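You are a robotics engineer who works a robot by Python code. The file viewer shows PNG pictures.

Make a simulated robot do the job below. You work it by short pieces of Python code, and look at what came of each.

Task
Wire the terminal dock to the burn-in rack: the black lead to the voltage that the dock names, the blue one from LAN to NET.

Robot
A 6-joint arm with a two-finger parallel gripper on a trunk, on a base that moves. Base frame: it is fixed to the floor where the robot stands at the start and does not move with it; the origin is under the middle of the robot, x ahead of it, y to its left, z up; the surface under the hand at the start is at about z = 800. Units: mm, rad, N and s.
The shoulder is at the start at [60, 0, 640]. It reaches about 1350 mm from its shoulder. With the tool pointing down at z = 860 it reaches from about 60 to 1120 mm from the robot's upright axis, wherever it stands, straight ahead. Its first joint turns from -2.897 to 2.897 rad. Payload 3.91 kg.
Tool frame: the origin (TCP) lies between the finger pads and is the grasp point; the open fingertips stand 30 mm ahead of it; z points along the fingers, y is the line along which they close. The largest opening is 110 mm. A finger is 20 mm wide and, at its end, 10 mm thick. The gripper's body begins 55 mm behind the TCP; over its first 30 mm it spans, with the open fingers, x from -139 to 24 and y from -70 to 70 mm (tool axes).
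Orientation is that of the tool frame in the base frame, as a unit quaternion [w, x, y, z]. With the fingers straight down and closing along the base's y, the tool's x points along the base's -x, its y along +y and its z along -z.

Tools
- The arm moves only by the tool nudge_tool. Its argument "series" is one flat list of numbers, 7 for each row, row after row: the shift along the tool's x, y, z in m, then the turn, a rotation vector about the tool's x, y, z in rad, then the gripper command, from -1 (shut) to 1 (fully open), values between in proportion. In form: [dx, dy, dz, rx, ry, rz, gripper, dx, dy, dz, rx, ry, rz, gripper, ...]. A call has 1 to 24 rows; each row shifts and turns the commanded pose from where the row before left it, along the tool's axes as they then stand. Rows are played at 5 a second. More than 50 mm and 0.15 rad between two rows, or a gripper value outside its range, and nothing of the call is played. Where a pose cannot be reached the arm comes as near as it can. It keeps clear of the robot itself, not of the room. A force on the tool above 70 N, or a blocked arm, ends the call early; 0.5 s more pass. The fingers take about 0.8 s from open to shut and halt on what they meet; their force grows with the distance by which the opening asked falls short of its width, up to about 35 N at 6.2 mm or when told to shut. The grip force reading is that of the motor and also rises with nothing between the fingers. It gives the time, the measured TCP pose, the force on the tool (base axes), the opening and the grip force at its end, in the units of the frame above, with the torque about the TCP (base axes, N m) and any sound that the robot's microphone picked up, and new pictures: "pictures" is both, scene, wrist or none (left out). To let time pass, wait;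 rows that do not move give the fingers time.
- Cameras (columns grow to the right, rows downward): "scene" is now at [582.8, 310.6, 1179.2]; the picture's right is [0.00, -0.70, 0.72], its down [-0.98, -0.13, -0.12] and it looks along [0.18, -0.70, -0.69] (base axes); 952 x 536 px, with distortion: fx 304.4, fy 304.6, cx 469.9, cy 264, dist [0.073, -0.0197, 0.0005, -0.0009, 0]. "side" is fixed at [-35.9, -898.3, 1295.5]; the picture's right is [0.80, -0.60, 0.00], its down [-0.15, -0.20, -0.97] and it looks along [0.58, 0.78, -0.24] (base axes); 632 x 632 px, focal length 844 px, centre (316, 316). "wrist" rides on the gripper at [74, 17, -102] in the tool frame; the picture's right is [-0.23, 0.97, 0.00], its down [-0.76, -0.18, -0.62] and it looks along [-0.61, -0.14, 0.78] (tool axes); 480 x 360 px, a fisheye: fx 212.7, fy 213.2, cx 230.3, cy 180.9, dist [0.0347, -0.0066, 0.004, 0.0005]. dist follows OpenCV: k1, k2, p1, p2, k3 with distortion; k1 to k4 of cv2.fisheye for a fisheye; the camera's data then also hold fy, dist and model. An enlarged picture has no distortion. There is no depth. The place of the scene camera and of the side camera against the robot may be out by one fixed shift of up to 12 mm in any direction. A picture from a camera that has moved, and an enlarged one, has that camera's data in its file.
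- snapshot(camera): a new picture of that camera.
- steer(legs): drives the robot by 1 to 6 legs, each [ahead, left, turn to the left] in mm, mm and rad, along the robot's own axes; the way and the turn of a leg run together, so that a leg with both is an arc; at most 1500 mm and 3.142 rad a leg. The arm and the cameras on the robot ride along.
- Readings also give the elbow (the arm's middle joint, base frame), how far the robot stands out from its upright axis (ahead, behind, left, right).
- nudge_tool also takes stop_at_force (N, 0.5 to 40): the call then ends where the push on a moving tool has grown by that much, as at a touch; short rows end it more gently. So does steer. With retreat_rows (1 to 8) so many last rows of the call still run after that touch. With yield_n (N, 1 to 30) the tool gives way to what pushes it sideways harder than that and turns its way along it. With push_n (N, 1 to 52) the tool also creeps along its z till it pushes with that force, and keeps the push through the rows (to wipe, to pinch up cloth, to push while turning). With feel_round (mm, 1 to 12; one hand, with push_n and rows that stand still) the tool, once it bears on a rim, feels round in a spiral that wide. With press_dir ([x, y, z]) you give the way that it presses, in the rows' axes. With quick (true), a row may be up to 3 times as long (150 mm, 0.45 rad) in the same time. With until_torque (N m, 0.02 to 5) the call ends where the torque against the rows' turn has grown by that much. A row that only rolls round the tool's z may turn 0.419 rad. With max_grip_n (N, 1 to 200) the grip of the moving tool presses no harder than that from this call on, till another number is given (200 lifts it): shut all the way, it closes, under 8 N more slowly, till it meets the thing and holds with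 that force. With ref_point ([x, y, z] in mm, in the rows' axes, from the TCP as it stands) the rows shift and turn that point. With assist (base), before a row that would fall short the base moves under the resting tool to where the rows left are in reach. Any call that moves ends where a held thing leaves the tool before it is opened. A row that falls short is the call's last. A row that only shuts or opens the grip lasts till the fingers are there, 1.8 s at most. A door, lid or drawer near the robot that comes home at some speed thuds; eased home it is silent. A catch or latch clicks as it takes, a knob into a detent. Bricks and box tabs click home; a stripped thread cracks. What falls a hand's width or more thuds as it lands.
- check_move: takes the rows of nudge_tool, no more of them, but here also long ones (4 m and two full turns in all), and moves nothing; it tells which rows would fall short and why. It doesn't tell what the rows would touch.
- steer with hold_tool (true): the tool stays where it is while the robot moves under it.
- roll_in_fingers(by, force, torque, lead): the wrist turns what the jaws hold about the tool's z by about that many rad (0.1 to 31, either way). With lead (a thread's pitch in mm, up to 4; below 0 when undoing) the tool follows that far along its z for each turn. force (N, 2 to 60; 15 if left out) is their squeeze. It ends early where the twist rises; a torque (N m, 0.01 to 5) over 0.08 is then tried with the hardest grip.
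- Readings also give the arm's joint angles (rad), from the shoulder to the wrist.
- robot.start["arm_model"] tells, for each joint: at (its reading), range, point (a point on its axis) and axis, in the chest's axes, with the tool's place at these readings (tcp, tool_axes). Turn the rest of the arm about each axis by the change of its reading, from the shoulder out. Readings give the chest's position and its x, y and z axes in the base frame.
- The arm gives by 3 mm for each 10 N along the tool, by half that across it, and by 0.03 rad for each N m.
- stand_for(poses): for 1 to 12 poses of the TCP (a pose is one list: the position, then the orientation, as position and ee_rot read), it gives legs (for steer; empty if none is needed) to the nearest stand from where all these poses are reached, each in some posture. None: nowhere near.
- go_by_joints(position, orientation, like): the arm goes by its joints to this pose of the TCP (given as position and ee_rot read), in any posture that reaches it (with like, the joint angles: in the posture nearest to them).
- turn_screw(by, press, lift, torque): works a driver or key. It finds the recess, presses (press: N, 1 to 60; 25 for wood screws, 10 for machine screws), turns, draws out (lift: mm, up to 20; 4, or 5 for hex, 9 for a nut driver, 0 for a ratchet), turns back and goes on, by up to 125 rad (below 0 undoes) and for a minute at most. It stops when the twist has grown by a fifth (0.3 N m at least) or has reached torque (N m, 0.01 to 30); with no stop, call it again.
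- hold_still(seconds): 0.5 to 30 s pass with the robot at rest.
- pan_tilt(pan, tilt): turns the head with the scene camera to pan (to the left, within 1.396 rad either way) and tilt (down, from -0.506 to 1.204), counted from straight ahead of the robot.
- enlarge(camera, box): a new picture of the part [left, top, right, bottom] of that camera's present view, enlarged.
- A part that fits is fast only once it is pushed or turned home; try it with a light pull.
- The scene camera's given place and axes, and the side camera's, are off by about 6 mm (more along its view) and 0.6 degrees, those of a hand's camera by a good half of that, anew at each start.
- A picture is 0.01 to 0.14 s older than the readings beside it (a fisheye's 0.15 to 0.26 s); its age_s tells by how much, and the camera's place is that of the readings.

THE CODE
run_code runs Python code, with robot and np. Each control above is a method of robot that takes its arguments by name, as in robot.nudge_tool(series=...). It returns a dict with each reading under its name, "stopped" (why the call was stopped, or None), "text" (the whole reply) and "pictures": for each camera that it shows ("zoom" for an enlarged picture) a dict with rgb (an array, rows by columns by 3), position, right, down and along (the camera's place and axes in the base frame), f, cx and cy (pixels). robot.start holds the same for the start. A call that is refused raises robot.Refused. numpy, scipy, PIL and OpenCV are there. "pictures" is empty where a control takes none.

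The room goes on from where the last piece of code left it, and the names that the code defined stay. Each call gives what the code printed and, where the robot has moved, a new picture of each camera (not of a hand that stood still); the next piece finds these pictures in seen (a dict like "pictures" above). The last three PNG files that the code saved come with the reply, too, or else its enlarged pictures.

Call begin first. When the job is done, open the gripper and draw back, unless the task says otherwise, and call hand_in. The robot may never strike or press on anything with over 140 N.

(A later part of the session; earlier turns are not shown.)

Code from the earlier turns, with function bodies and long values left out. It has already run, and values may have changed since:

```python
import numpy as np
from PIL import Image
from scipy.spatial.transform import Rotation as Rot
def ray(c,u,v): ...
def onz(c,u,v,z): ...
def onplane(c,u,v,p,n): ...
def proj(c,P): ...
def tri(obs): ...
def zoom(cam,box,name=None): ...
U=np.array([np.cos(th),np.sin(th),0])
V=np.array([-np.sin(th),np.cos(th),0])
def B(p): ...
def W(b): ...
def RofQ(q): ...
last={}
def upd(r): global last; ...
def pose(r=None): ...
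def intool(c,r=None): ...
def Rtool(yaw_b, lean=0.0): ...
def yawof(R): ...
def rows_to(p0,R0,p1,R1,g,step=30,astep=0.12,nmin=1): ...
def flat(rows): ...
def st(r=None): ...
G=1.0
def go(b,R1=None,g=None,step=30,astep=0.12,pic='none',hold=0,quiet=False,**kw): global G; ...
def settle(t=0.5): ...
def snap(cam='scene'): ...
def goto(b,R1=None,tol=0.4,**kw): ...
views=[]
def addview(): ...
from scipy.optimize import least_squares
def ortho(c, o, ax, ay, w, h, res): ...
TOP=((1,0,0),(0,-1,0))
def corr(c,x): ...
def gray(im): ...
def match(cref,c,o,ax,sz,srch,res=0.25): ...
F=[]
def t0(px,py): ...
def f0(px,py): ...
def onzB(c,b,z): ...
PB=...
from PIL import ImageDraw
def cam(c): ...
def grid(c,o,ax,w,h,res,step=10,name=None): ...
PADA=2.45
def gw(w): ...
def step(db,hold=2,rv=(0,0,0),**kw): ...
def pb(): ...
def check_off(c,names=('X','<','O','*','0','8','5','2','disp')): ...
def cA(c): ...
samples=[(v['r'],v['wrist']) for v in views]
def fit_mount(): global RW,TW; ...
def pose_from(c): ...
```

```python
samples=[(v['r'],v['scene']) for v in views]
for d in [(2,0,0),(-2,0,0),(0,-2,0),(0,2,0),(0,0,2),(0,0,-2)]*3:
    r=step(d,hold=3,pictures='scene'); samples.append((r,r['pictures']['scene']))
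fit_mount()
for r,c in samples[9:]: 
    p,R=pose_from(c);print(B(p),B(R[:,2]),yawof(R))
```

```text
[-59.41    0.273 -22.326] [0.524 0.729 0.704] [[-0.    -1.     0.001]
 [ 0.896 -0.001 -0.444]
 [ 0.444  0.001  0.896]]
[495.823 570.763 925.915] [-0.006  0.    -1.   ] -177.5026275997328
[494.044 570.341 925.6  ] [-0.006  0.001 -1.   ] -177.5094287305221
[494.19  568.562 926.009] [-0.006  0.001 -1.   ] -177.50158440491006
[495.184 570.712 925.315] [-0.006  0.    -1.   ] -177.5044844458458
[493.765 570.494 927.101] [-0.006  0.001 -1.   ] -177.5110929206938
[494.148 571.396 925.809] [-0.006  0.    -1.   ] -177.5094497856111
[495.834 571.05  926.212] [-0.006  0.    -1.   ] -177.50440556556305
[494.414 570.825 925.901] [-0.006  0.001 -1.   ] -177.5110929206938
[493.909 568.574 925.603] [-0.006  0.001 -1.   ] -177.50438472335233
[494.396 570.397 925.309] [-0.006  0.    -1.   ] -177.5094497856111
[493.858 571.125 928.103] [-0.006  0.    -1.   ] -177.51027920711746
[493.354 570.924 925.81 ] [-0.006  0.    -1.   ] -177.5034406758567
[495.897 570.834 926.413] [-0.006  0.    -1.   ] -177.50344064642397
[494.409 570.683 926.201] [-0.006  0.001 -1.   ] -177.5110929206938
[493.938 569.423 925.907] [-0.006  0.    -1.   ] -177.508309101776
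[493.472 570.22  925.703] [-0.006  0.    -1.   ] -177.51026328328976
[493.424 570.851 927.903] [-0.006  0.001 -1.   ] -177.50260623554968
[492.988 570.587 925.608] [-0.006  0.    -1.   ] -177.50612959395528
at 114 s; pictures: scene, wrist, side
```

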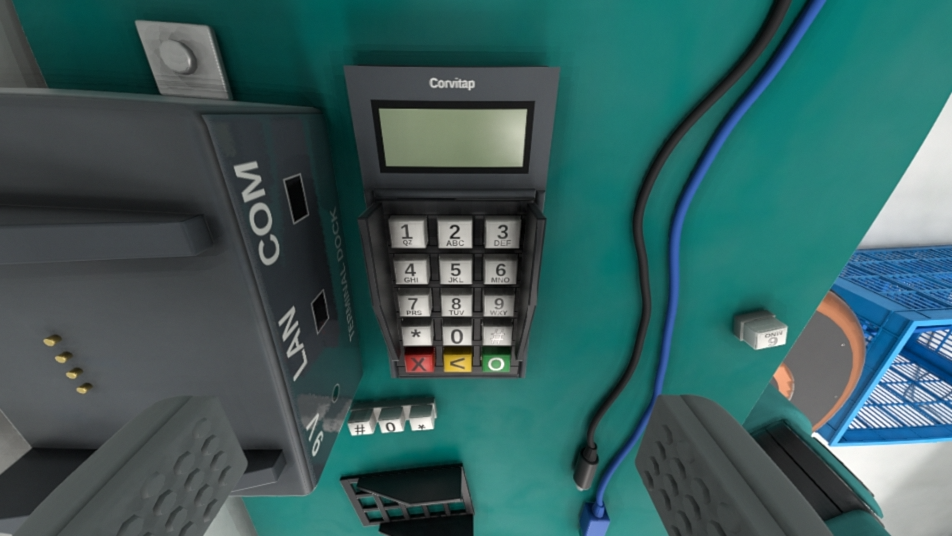

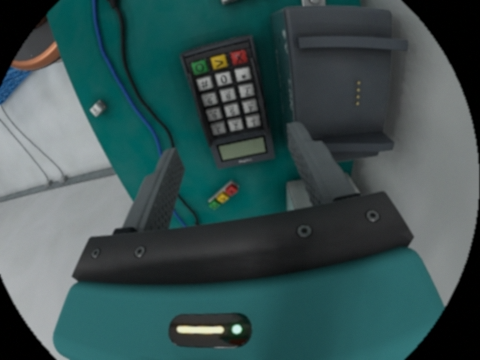

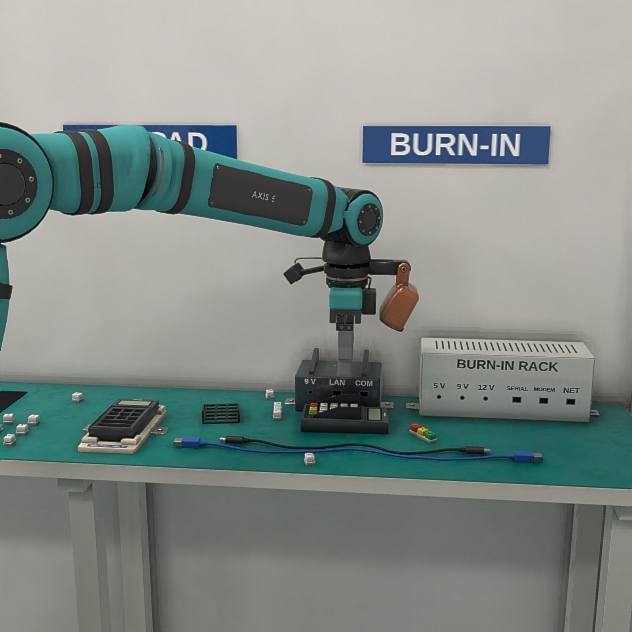

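```python
CUR={}
def meas(c=None):
    if c is None: c=snap('scene')
    p,R=pose_from(c); CUR.update(p=p,R=R,raw=c,c=cam(c)); return p,R
def pose(r=None):
    if r is not None: return np.array(r['position'],float),RofQ(r['ee_rot'])
    return CUR['p'],CUR['R']
def st(r=None):
    r=r or last; p,R=pose()
    ex=[l for l in r['text'].split('\n') if not l.startswith(('time','position','ee_rot','wrist_force','ft_torque','width','grip_force','joint angles','elbow','robot x','stands','chest','head pan'))]
    print('t',r['time'],'B',B(p).round(2),'yaw %.1f'%yawof(R),'z',B(R[:,2]),'F',B(r['wrist_force']).round(1),'T',B(r['ft_torque']).round(2),'w',r['width'],'g',r['grip_force'],'q6',r['joint angles'][-1],'stop',r['stopped'],ex)
def nudge(rows,**kw):
    r=upd(robot.nudge_tool(series=flat(rows),pictures='scene',**kw)); meas(r['pictures']['scene'])
    samples.append((r,r['pictures']['scene']|{'rgb':None}))
    return r
def go(b,R1=None,g=None,step=30,astep=0.12,hold=3,quiet=False,**kw):
    global G
    if g is not None: G=g
    p,R=pose()
    if R1 is None: R1=R
    rows=rows_to(p,R,W(b),R1,G,step,astep)+[[0]*6+[G]]*hold
    for i in range(0,len(rows),24):
        r=nudge(rows[i:i+24],**kw)
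        if r['stopped']: break
    if not quiet or r['stopped']: st(r)
    return r
def goto(b,R1=None,tol=0.5,n=2,**kw):
    r=go(b,R1,quiet=True,**kw)
    kw.pop('g',None)
    for i in range(n):
        if r['stopped']: return r
        p,R=pose()
        e=np.linalg.norm(p-W(b)); a=0 if R1 is None else np.linalg.norm(Rot.from_matrix(R.T@R1).as_rotvec())
        if e<tol and a<0.004: break
        r=go(b,R1,quiet=True,**kw)
    if not r['stopped']: st()
    return r
def grip(g,n=5,**kw):
    global G; G=g
    r=nudge([[0]*6+[G]]*n,**kw); st(); return r
def overlay(c,Pw,name,edges=None):
    im=Image.fromarray(c['rgb']);d=ImageDraw.Draw(im)
    uv=proj(c,Pw)
    for u,v in uv: d.ellipse([u-2,v-2,u+2,v+2],outline=(255,0,0))
    for i,j in edges or []: d.line([*uv[i],*uv[j]],fill=(255,255,0))
    im.save(name)
meas();p,R=pose()
pts=[p+R@np.array([x,s*y,z]) for s in(-1,1) for y in(38,48) for x in(-10,10) for z in (30,20)]
overlay(CUR['c'],pts,'a.png',[(i,i+1) for i in range(0,16,2)]+[(0,2),(0,4),(8,10),(8,12)])
print(intool(CUR['c'],dict(position=p,ee_rot=np.roll(Rot.from_matrix(R).as_quat(),1))))
```

```text
{'pos': array([-56.374,  -3.207, -17.914]), 'right': array([-0.006, -1.   , -0.002]), 'down': array([ 0.899, -0.004, -0.438]), 'along': array([ 0.438, -0.004,  0.899])}
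at 114 s; pictures: a.png
```

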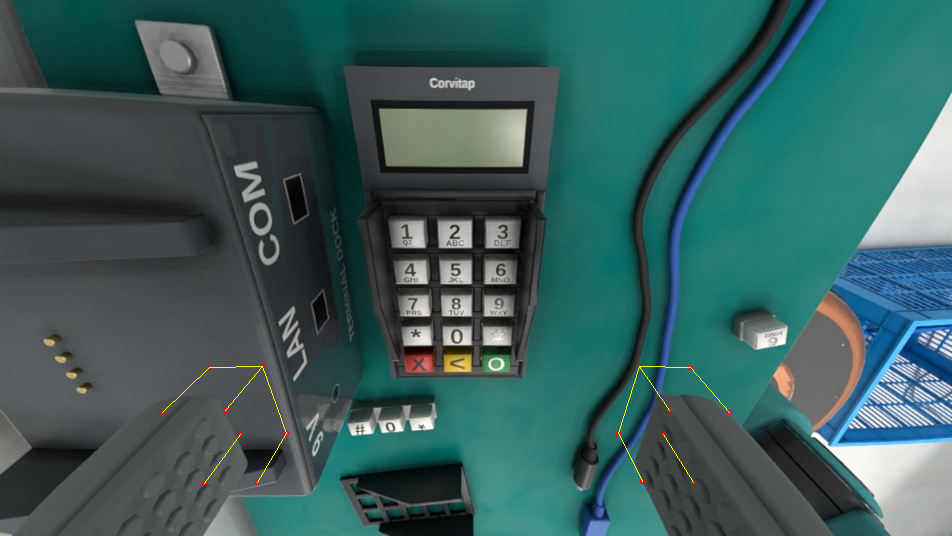

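```python
go([494,565,950],quiet=True)
goto([340,520,950],Rtool(180),g=gw(20),n=0)
goto([340,520,852],Rtool(180),n=1)
r=go([340,520,822],step=2,hold=0,stop_at_force=3)
r=upd(robot.hold_still(seconds=0.6));meas();st()
zs=zoom('side',[200,350,300,450],'a.png')
```

```text
t 117.0 B [339.41 519.51 948.43] yaw -179.7 z [ 0.004 -0.003 -1.   ] F [0.2 0.6 0.8] T [-0.04 -0.03 -0.02] w 19.9 g 0.0 q6 1.016 stop None ['mean force: [-0.46, 0.24, 0.11]', "joints allow a turn about the tool's z of: [1.92, -4.014]"]
t 119.4 B [340.48 520.07 850.28] yaw 179.8 z [ 0.001  0.002 -1.   ] F [ 0.5  0.3 -0.8] T [0.01 0.01 0.01] w 19.9 g 0.1 q6 1.021 stop None ['mean force: [-0.14, 0.22, -0.39]', "joints allow a turn about the tool's z of: [1.92, -4.014]"]
t 122.5 B [341.61 518.96 829.98] yaw 179.8 z [-0.     0.001 -1.   ] F [-0.6  0.8 -0.3] T [-0.03  0.04 -0.03] w 19.9 g 0.2 q6 1.018 stop stopped in row 13: the force on the tool changed by as much as was asked; the commanded pose now lies on the row's line, as far along as the tool got ["joints allow a turn about the tool's z of: [1.92, -4.014]", "stopped in row 13: the force on the tool changed by as much as was asked; the commanded pose now lies on the row's line, as far along as the tool got"]
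t 123.1 B [341.93 519.66 830.04] yaw 179.8 z [ 0.001  0.001 -1.   ] F [0.1 0.1 1.5] T [-0.03  0.06  0.01] w 19.8 g 0.1 q6 1.019 stop None ['mean force: [-0.55, 0.38, 0.61]']
at 123 s; pictures: scene, wrist, side, a.png
```

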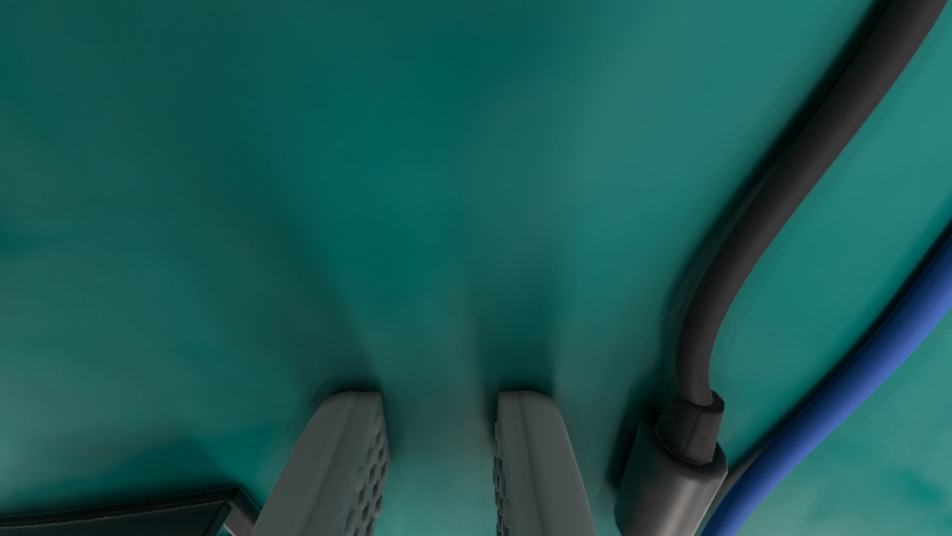

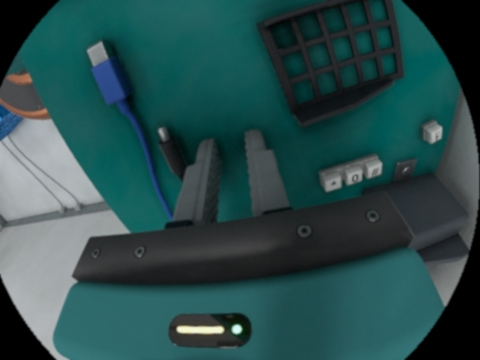

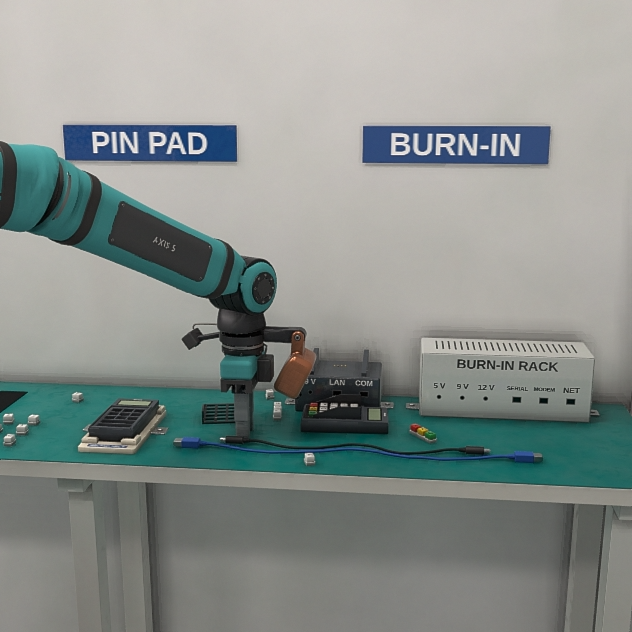

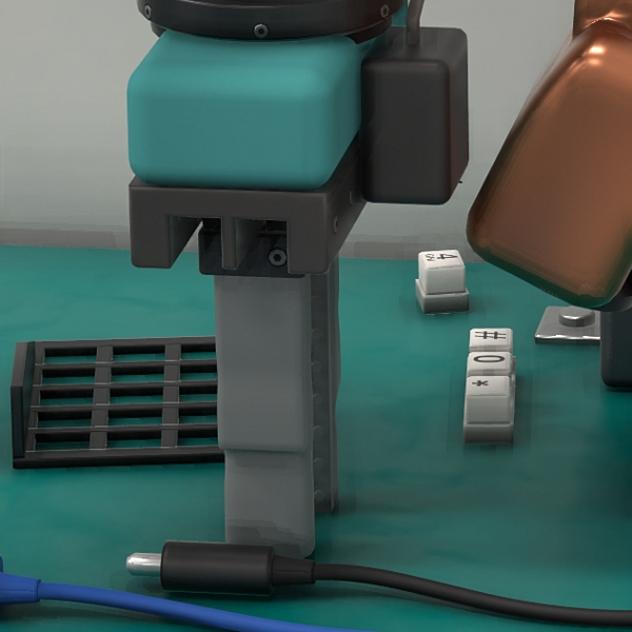

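```python
touchc=CUR['c']; touchp=pose()
zt=zoom('scene',[280,330,760,536],'a.png')
zs=zoom('side',[200,350,300,450])
# side cam: fingertip near finger bottom corners
for uv in [(228,549),(313,553),(227,449),(305,452),(131,264),(328,273)]:
    print(B(onplane(zs,*uv,W([0,519.6-20,0]),V)))
go([341,520,870],quiet=True)
r0=views[0]['r'];w0=views[0]['wrist'];p,R=pose(r0)
for uv,y in [((152,154),-55),((162,165),-55),((312,120),55),((324,118),55)]:
    P=onplane(w0,*uv,p+R@np.array([0,y,0]),R[:,1]);print(R.T@(P-p))
Image.fromarray(w0['rgb'][90:270,80:420]).resize((1360,720),Image.BICUBIC).save('b.png')
grid(touchc,[360,500,814],TOP,900,600,0.1,step=5,name='c.png')
```

```text
[334.897 499.6   803.076]
[355.675 499.6   802.968]
[335.256 499.6   828.748]
[354.234 499.6   828.782]
[313.105 499.6   874.721]
[360.673 499.6   874.268]
[ 11.707 -55.     27.   ]
[ -2.788 -55.     33.47 ]
[17.429 55.    16.573]
[27.193 55.    -3.61 ]
at 124 s; pictures: scene, wrist, side, a.png, b.png, c.png
```

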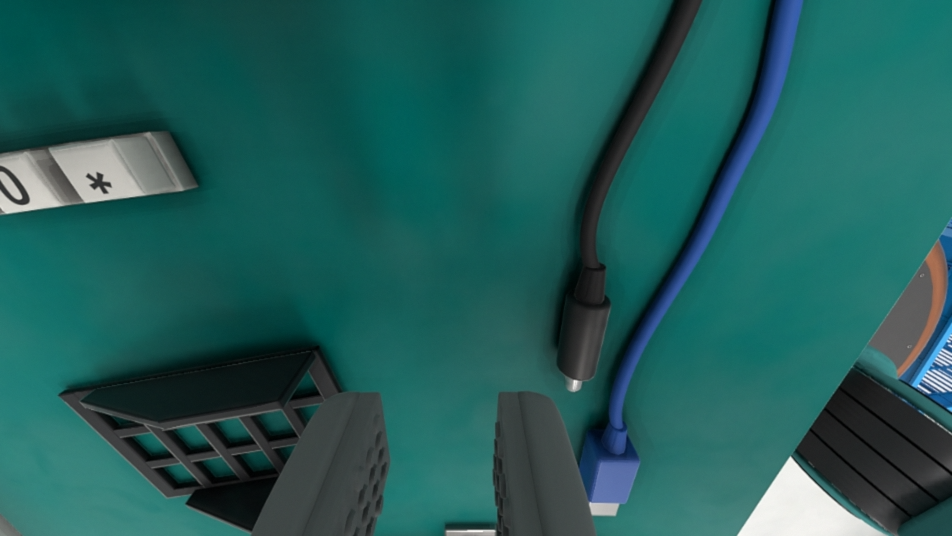

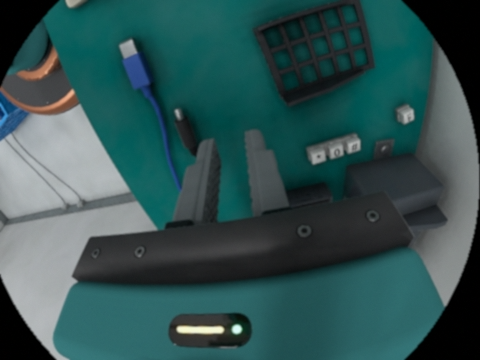

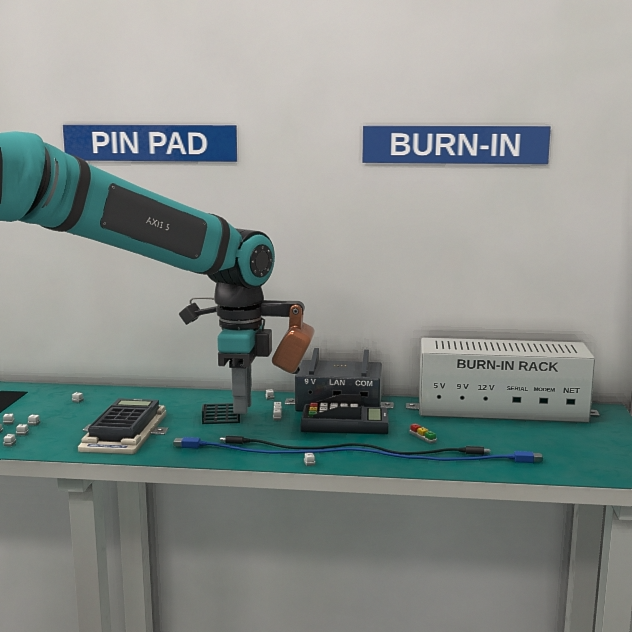

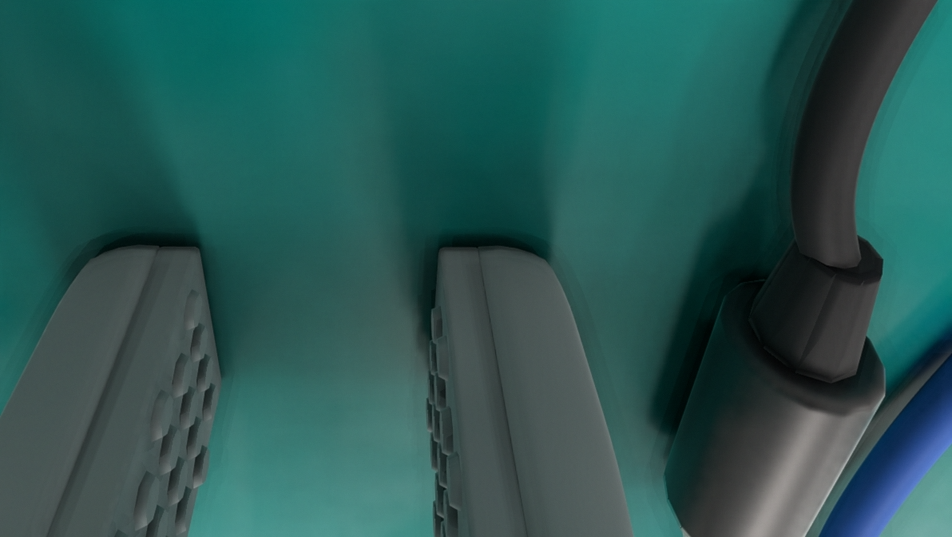

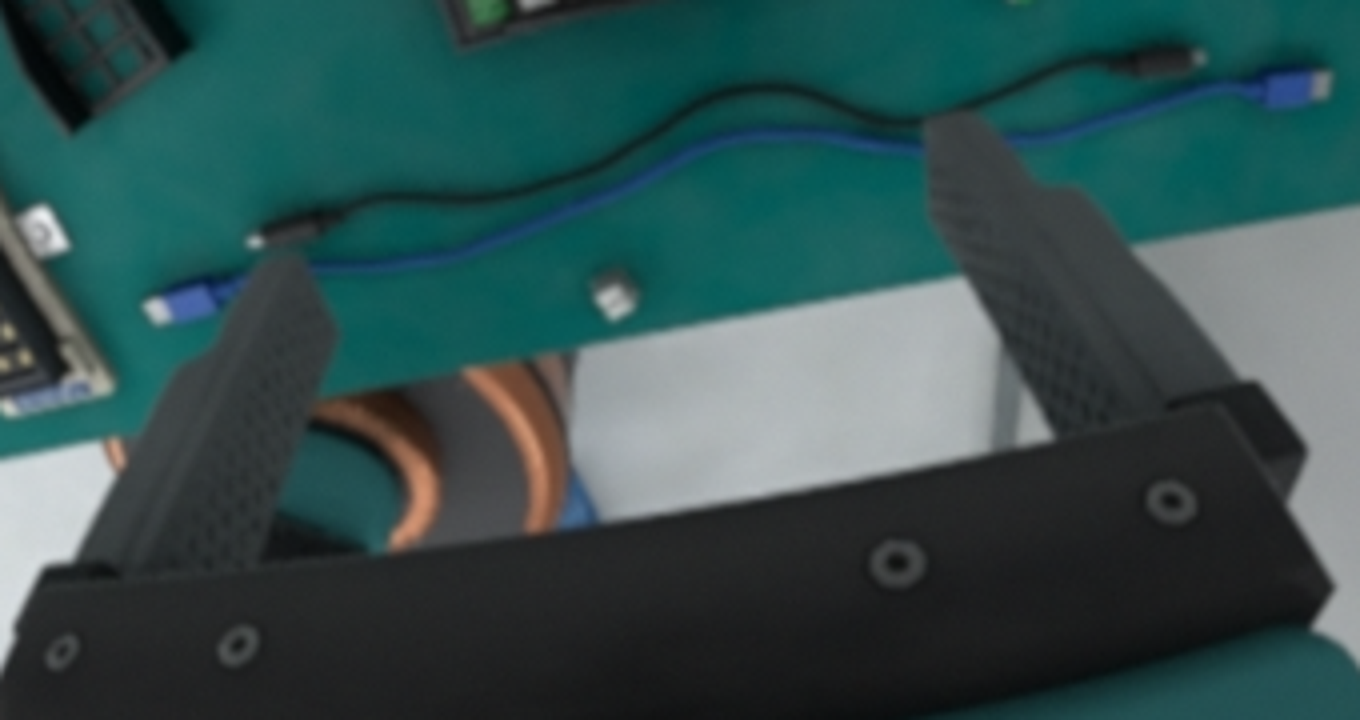

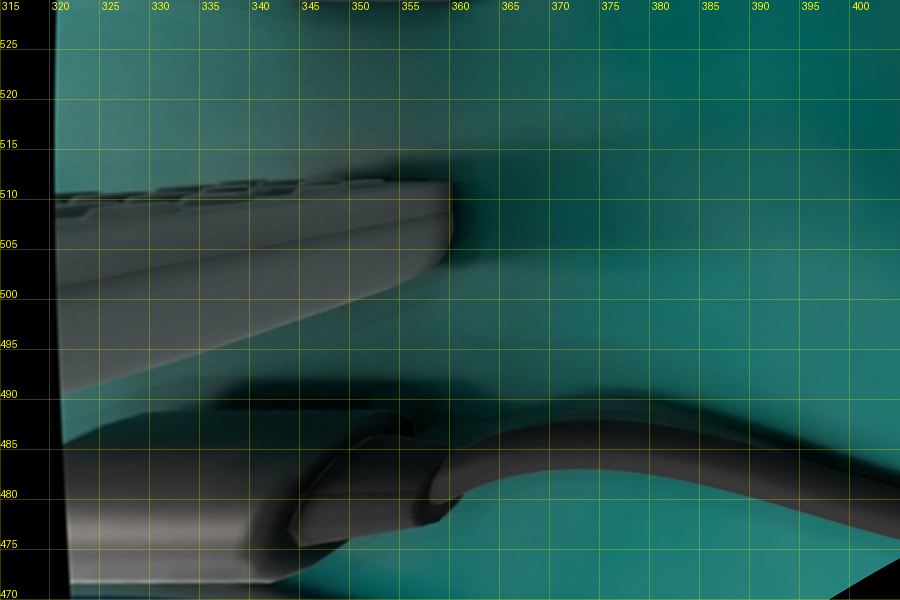

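```python
near=[]
for b in [(341,520,870),(330,481,875),(300,470,875),(330,445,875)]:
    goto(b,Rtool(180),n=0); near.append(CUR['c'])
ims=[np.array(grid(c,[300,472,813],TOP,1300,420,0.1,step=5)) for c in near[1:]]
Image.fromarray(np.vstack(ims)).save('a.png')
```

```text
t 125.1 B [341.82 519.81 870.79] yaw 179.8 z [ 0.001  0.002 -1.   ] F [-0.5  0.2 -0.7] T [ 0.02 -0.05 -0.01] w 19.7 g 0.0 q6 1.019 stop None ['mean force: [0.03, -0.27, 0.04]', "joints allow a turn about the tool's z of: [1.92, -4.014]"]
t 126.2 B [329.24 479.97 873.62] yaw -179.7 z [ 0.001 -0.005 -1.   ] F [-0.3  0.  -0.6] T [ 0.01 -0.04  0.  ] w 19.7 g 0.1 q6 0.993 stop None ['mean force: [-0.43, -0.14, -0.29]', "joints allow a turn about the tool's z of: [1.92, -4.014]"]
t 127.3 B [298.75 470.97 875.13] yaw 179.8 z [ 0.001  0.001 -1.   ] F [-0.4 -0.9 -0.1] T [-0.05  0.04  0.01] w 19.7 g 0.1 q6 1.04 stop None ['mean force: [-0.13, -0.15, -0.23]', "joints allow a turn about the tool's z of: [1.92, -4.014]"]
t 128.4 B [332.22 445.3  875.22] yaw -179.7 z [-0.001  0.001 -1.   ] F [-0.2 -0.3  0.1] T [-0.01  0.01  0.01] w 19.7 g 0.0 q6 0.946 stop None ['mean force: [-0.2, -0.36, -0.22]', "joints allow a turn about the tool's z of: [1.92, -3.84]"]
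at 128 s; pictures: scene, wrist, side, a.png
```

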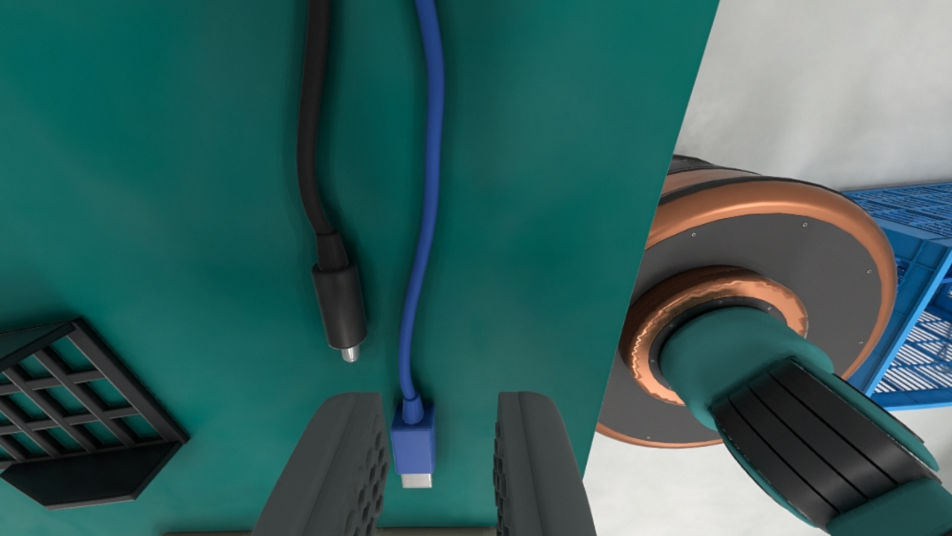

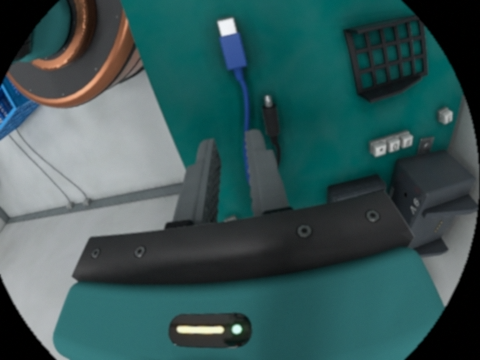

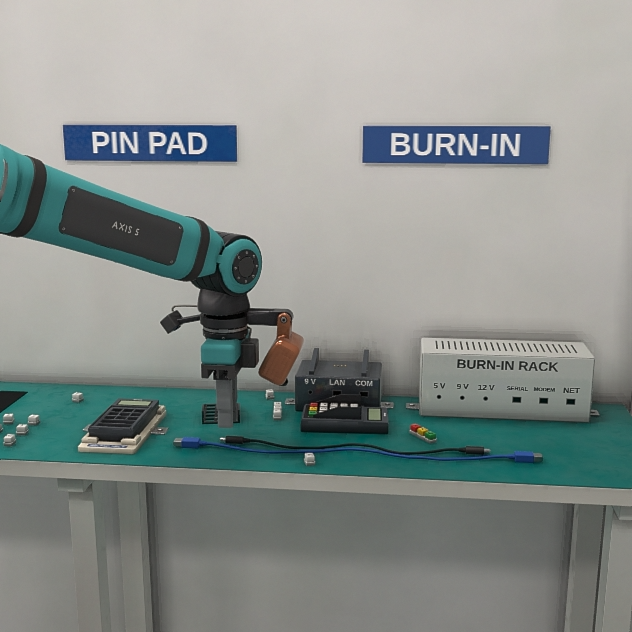

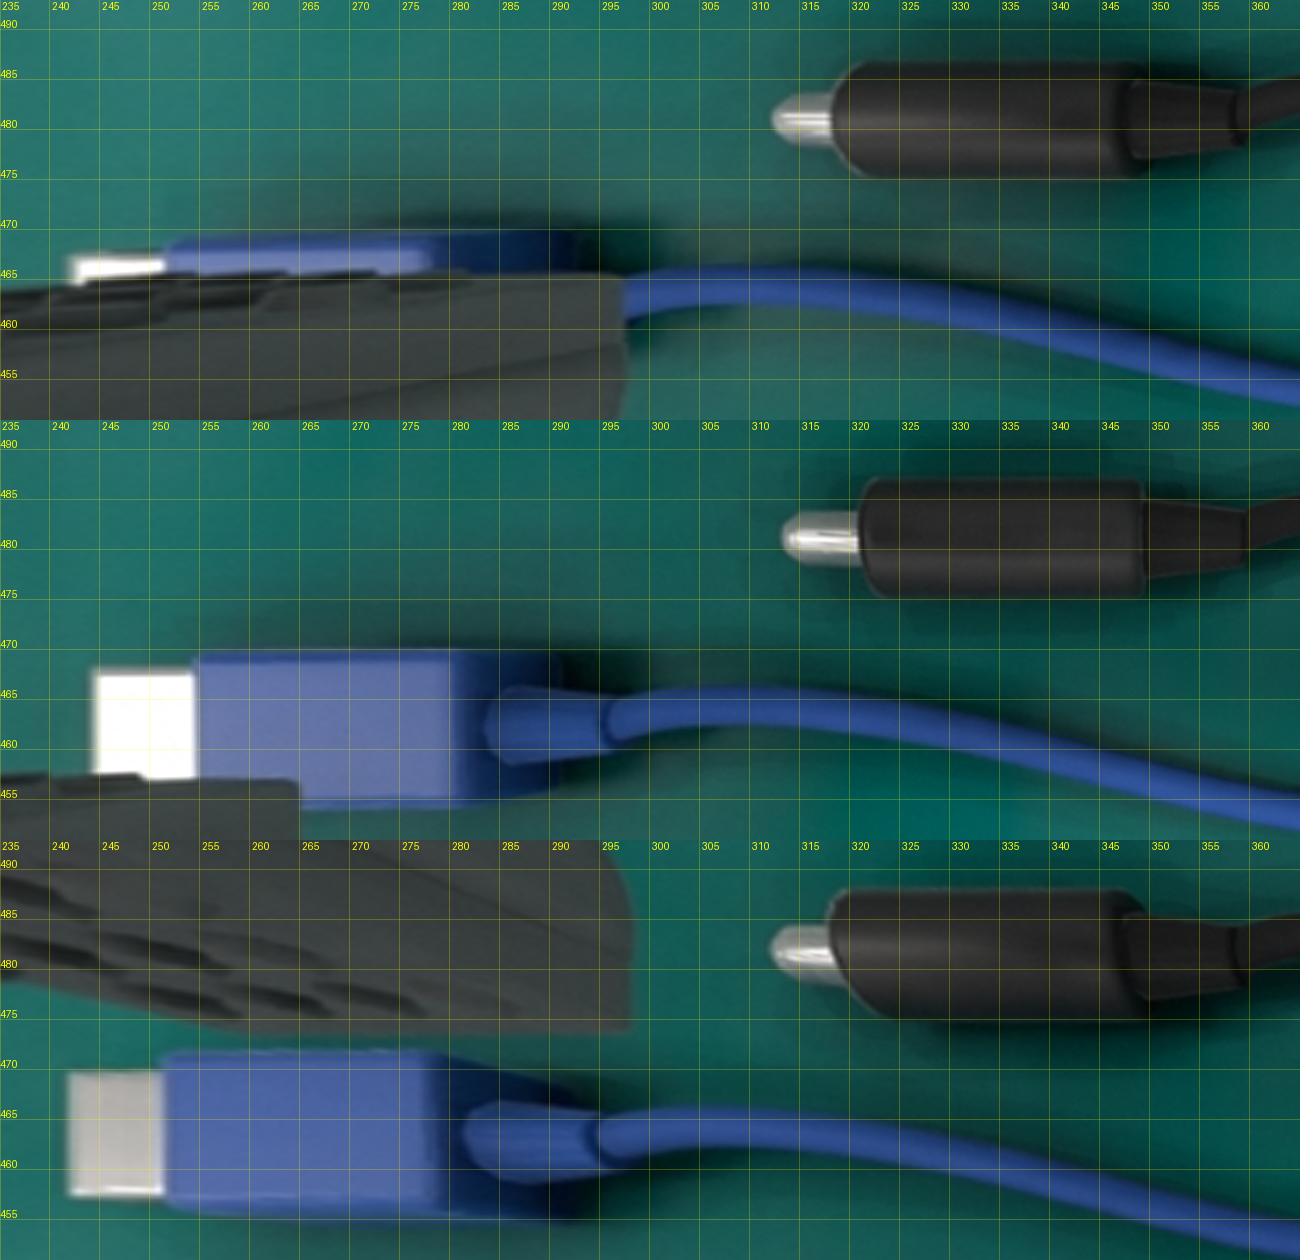

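```python
TZ=808.0; TIP=22.0
go([332,445,950],quiet=True)
goto([494.8,570.8,930],Rtool(180+PADA),g=gw(76),n=0)
goto([494.8,570.8,900],Rtool(180+PADA))
r=go([494.8,570.8,876],Rtool(180+PADA),step=5,stop_at_force=4)
```

```text
t 131.9 B [492.7  572.59 932.06] yaw -177.8 z [-0.001 -0.001 -1.   ] F [-0.  -0.6  0.1] T [-0.01  0.02  0.03] w 76.4 g 0.0 q6 0.833 stop None ['mean force: [0.05, -0.36, 0.31]', "joints allow a turn about the tool's z of: [2.094, -3.84]"]
t 134.8 B [494.22 570.74 899.78] yaw -177.8 z [ 0.006  0.007 -1.   ] F [ 0.7 -0.7  0. ] T [-0.01  0.    0.02] w 76.4 g 0.1 q6 0.829 stop None ['mean force: [0.38, 0.01, -0.14]', "joints allow a turn about the tool's z of: [2.094, -3.84]"]
t 136.7 B [495.79 570.21 875.88] yaw -177.5 z [-0.003 -0.002 -1.   ] F [ 0.9 -0.7  0.4] T [-0.02 -0.03 -0.01] w 76.4 g 0.0 q6 0.82 stop None ['mean force: [-0.2, -0.08, -0.28]', "joints allow a turn about the tool's z of: [2.094, -3.84]"]
at 137 s; pictures: scene, wrist, side
```

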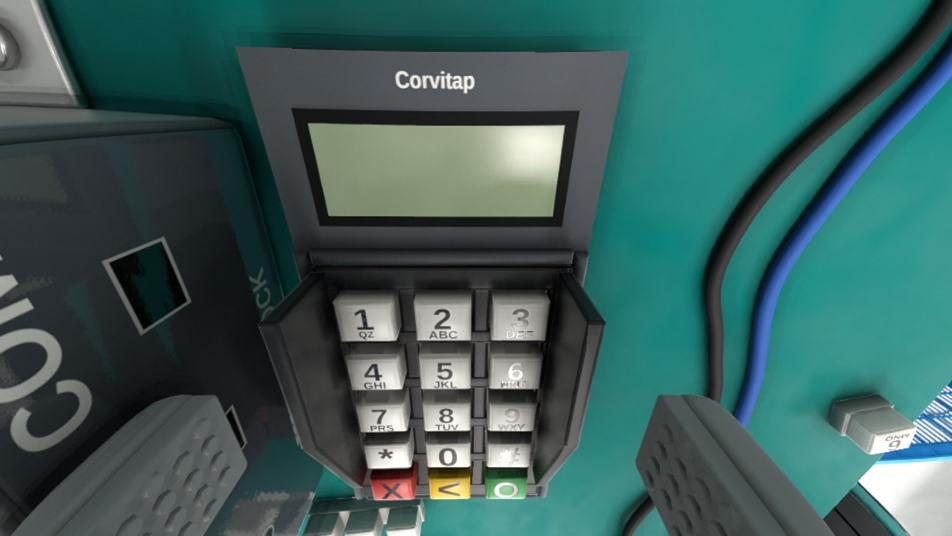

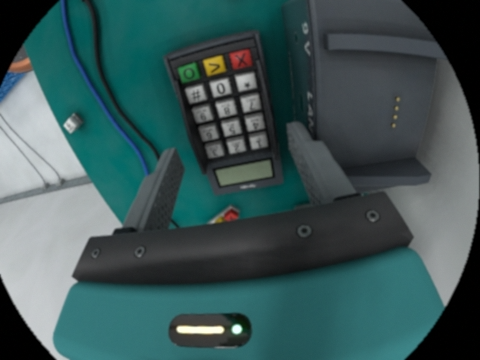

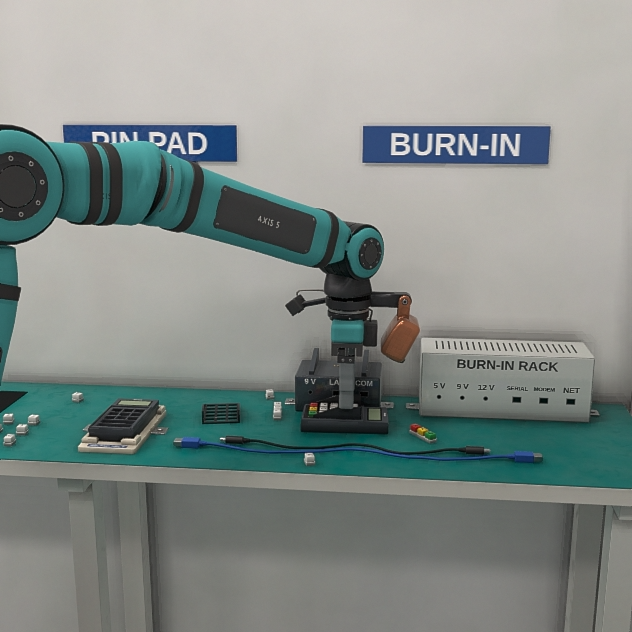

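```python
ims=[]
for i in [0,1,2,3,4,5,6,7,8]:
    a=views[i]['scene']['rgb']
    t=np.hstack([a[380:500,60:180],a[380:500,690:810]])
    im=Image.fromarray(t).resize((480,240),Image.BICUBIC); ImageDraw.Draw(im).text((2,2),'%d yaw %.0f'%(i,yawof(pose(views[i]['r'])[1])),fill=(255,255,0))
    ims.append(np.array(im))
Image.fromarray(np.vstack([np.hstack(ims[i:i+3]) for i in (0,3,6)])).save('a.png')
```

```text
at 137 s; pictures: a.png
```

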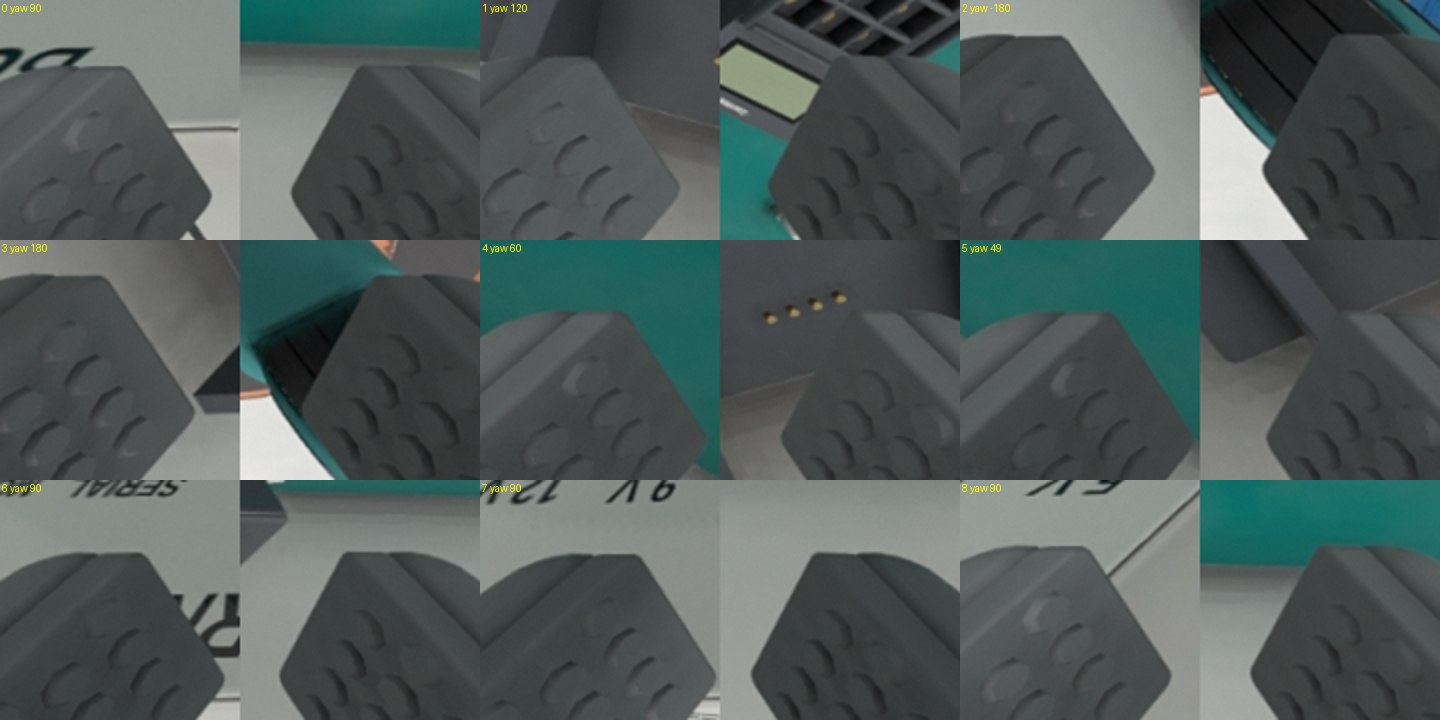

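```python
D={0:[(128,67),(212,195),(360,66),(291,192)],1:[(111,57),(200,187),(350,56),(288,186)],2:[(104,36),(195,171),(371,35),(302,169)],4:[(145,72),(228,198),(370,71),(301,197)],5:[(155,72),(236,198),(377,71),(306,197)],6:[(144,73),(225,198),(343,72),(279,196)],7:[(158,75),(236,198),(335,72),(271,194)]}
fo=[]
for i,q in D.items():
    uv=[(60+(a+.5)/2-.5,380+(b+.5)/2-.5) if j<2 else (690+(a-240+.5)/2-.5,380+(b+.5)/2-.5) for j,(a,b) in enumerate(q)]
    fo.append((views[i]['scene'],110.1,np.array(uv)))
fo.append((CUR['raw'],76.4,np.array([(217,395.5),(247,462),(659,395),(635.5,461)])))
fit_mount()
def fres(x):
    out=[]
    for c,w,uv in fo:
        p,R=pose_from(c);y=w/2+x[6]
        P=[p+W(x[:3])+R@np.array(t) for t in [(x[3],y+x[7],x[5]),(x[4],y+x[7],x[5]),(x[3],-y+x[7],x[5]),(x[4],-y+x[7],x[5])]]
        out.append((proj(cam(c),P)-uv).ravel())
    return np.concatenate(out)
s=least_squares(fres,[0,0,8,-9,9,30,0.5,0]);print(s.x,np.abs(s.fun).max(),s.fun.std())
```

```text
[-59.425   0.234 -22.286] [0.566 0.724 0.691] [[ 0.    -1.     0.001]
 [ 0.896 -0.    -0.445]
 [ 0.445  0.001  0.896]]
[ 1.861  1.989  7.162 -9.348  9.126 29.291  0.654 -0.088] 2.8268060657991327 0.6049221718714479
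at 137 s; pictures: none, as the robot has not moved
```

```python
SH=np.array([1.86,1.99,7.6]); TZ=807.7
def meas(c=None):
    if c is None: c=snap('scene')
    p,R=pose_from(c); p=p+W(SH); CUR.update(p=p,R=R,raw=c,c=cam(c)); return p,R
meas();st()
goto([494.8,570.9,880],Rtool(180+PADA))
r=go([494.8,570.9,862],Rtool(180+PADA),step=4,stop_at_force=4)
if not r['stopped']: r=go([494.8,570.9,843],Rtool(180+PADA),step=4,stop_at_force=4)
```

```text
t 136.7 B [497.64 572.22 883.49] yaw -177.5 z [-0.003 -0.002 -1.   ] F [ 0.9 -0.7  0.4] T [-0.02 -0.03 -0.01] w 76.4 g 0.0 q6 0.82 stop None ['mean force: [-0.2, -0.08, -0.28]', "joints allow a turn about the tool's z of: [2.094, -3.84]"]
t 139.5 B [495.54 571.33 880.25] yaw -177.5 z [-0.004 -0.004 -1.   ] F [-0.5  0.6  1.5] T [0.03 0.03 0.02] w 76.4 g 0.1 q6 0.822 stop None ['mean force: [-0.08, 0.21, -0.1]', "joints allow a turn about the tool's z of: [2.094, -3.84]"]
t 140.8 B [494.98 571.77 872.64] yaw -177.5 z [-0.004 -0.    -1.   ] F [0. 0. 1.] T [ 0.1   0.02 -0.06] w 76.4 g 0.1 q6 0.822 stop stopped in row 4: the force on the tool changed by as much as was asked; the commanded pose now lies on the row's line, as far along as the tool got ["joints allow a turn about the tool's z of: [2.094, -3.84]", "stopped in row 4: the force on the tool changed by as much as was asked; the commanded pose now lies on the row's line, as far along as the tool got"]
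at 141 s; pictures: scene, wrist, side
```

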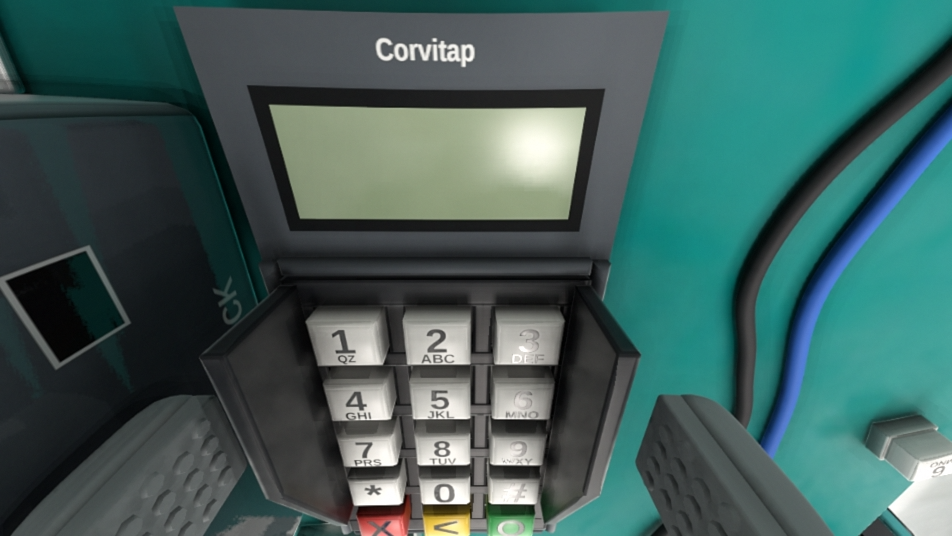

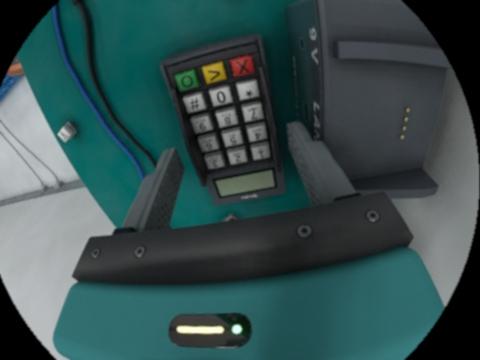

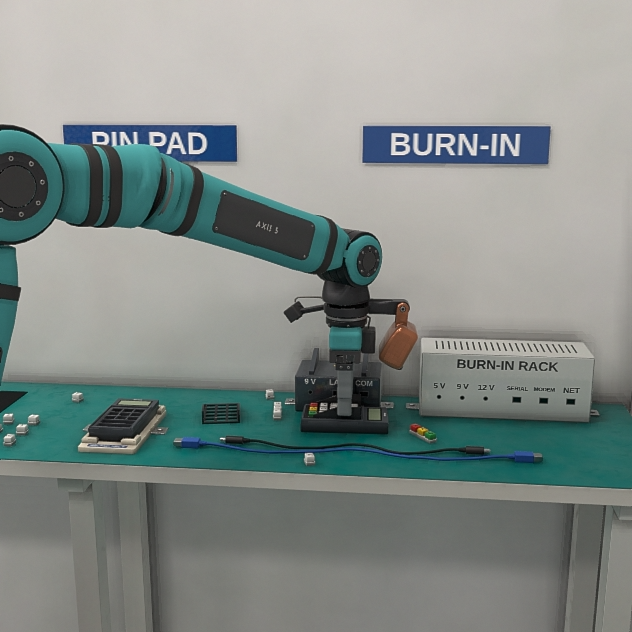

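```python
Rl=Rot.from_rotvec(U*np.radians(2.0)).as_matrix()@Rtool(180+PADA)
print(B(Rl[:,2]))
go([494.8,571,877],quiet=True)
goto([492,569.4,877],Rl)
r=go([492,569.4,862],Rl,step=4,stop_at_force=4)
if not r['stopped']:
    goto([492,569.5,861],Rl,tol=0.4)
    r=go([492,569.5,844],Rl,step=4,stop_at_force=4)
```

```text
[-0.     0.035 -0.999]
t 144.4 B [491.92 569.36 876.74] yaw -177.8 z [-0.002  0.039 -0.999] F [-0.5 -0.2 -0.3] T [ 0.01  0.04 -0.01] w 76.4 g 0.1 q6 0.812 stop None ['mean force: [-0.3, 0.11, -0.01]', "joints allow a turn about the tool's z of: [2.094, -3.665]"]
t 146.0 B [491.   568.72 862.09] yaw -177.3 z [-0.003  0.029 -1.   ] F [ 0.3 -0.4  0.4] T [ 0.02 -0.02  0.01] w 76.4 g 0.1 q6 0.806 stop None ['mean force: [0.25, 0.09, -0.24]', "joints allow a turn about the tool's z of: [2.094, -3.665]"]
t 149.1 B [491.93 570.13 860.73] yaw -177.8 z [ 0.004  0.034 -0.999] F [ 0.4 -0.1  0. ] T [0. 0. 0.] w 76.4 g 0.0 q6 0.817 stop None ['mean force: [-0.03, -0.24, -0.27]', "joints allow a turn about the tool's z of: [2.094, -3.665]"]
t 151.2 B [491.27 569.85 844.91] yaw -177.4 z [ 0.002  0.037 -0.999] F [-0.1  0.3  0.1] T [ 0.01 -0.    0.  ] w 76.4 g 0.1 q6 0.808 stop None ['mean force: [-0.09, -0.1, -0.04]', "joints allow a turn about the tool's z of: [2.094, -3.665]"]
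at 151 s; pictures: scene, wrist, side
```

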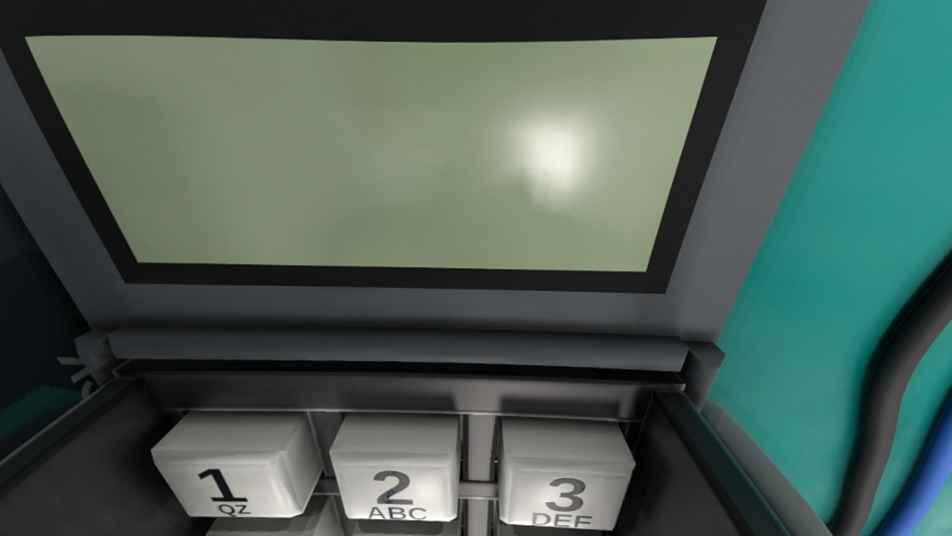

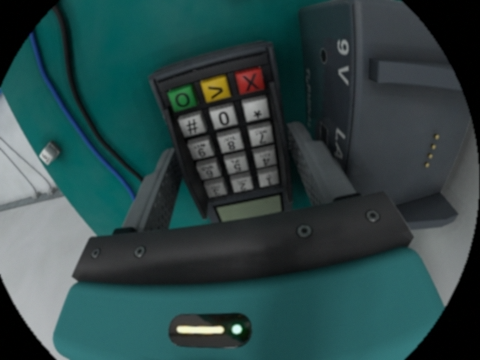

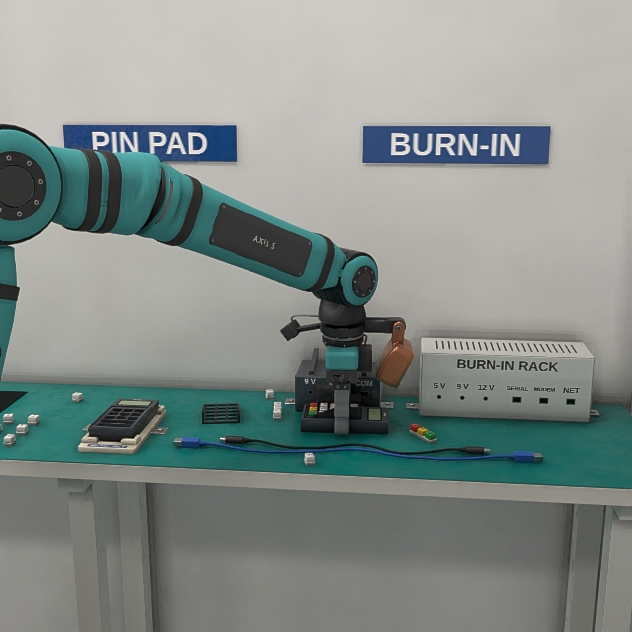

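```python
r=go([491.5,568.5,843],Rtool(180+PADA),step=1,astep=0.015)
r=grip(-1,n=8,max_grip_n=14)
zs=zoom('side',[280,340,420,480],'a.png')
```

```text
t 152.4 B [491.85 568.39 842.35] yaw -177.4 z [-0.006  0.006 -1.   ] F [ 0.1  1.6 -0.5] T [ 0.06 -0.02 -0.03] w 76.2 g 0.8 q6 0.817 stop None ['mean force: [1.08, 0.69, 0.71]', "joints allow a turn about the tool's z of: [2.094, -3.84]"]
t 154.8 B [492.45 568.2  842.03] yaw -177.4 z [-0.007  0.006 -1.   ] F [-2.3  0.9  0.7] T [-0.01  0.21 -0.04] w 68.1 g 13.3 q6 0.813 stop None ['mean force: [-0.47, 1.38, 0.73]', "joints allow a turn about the tool's z of: [2.094, -3.84]"]
at 155 s; pictures: scene, wrist, side, a.png
```

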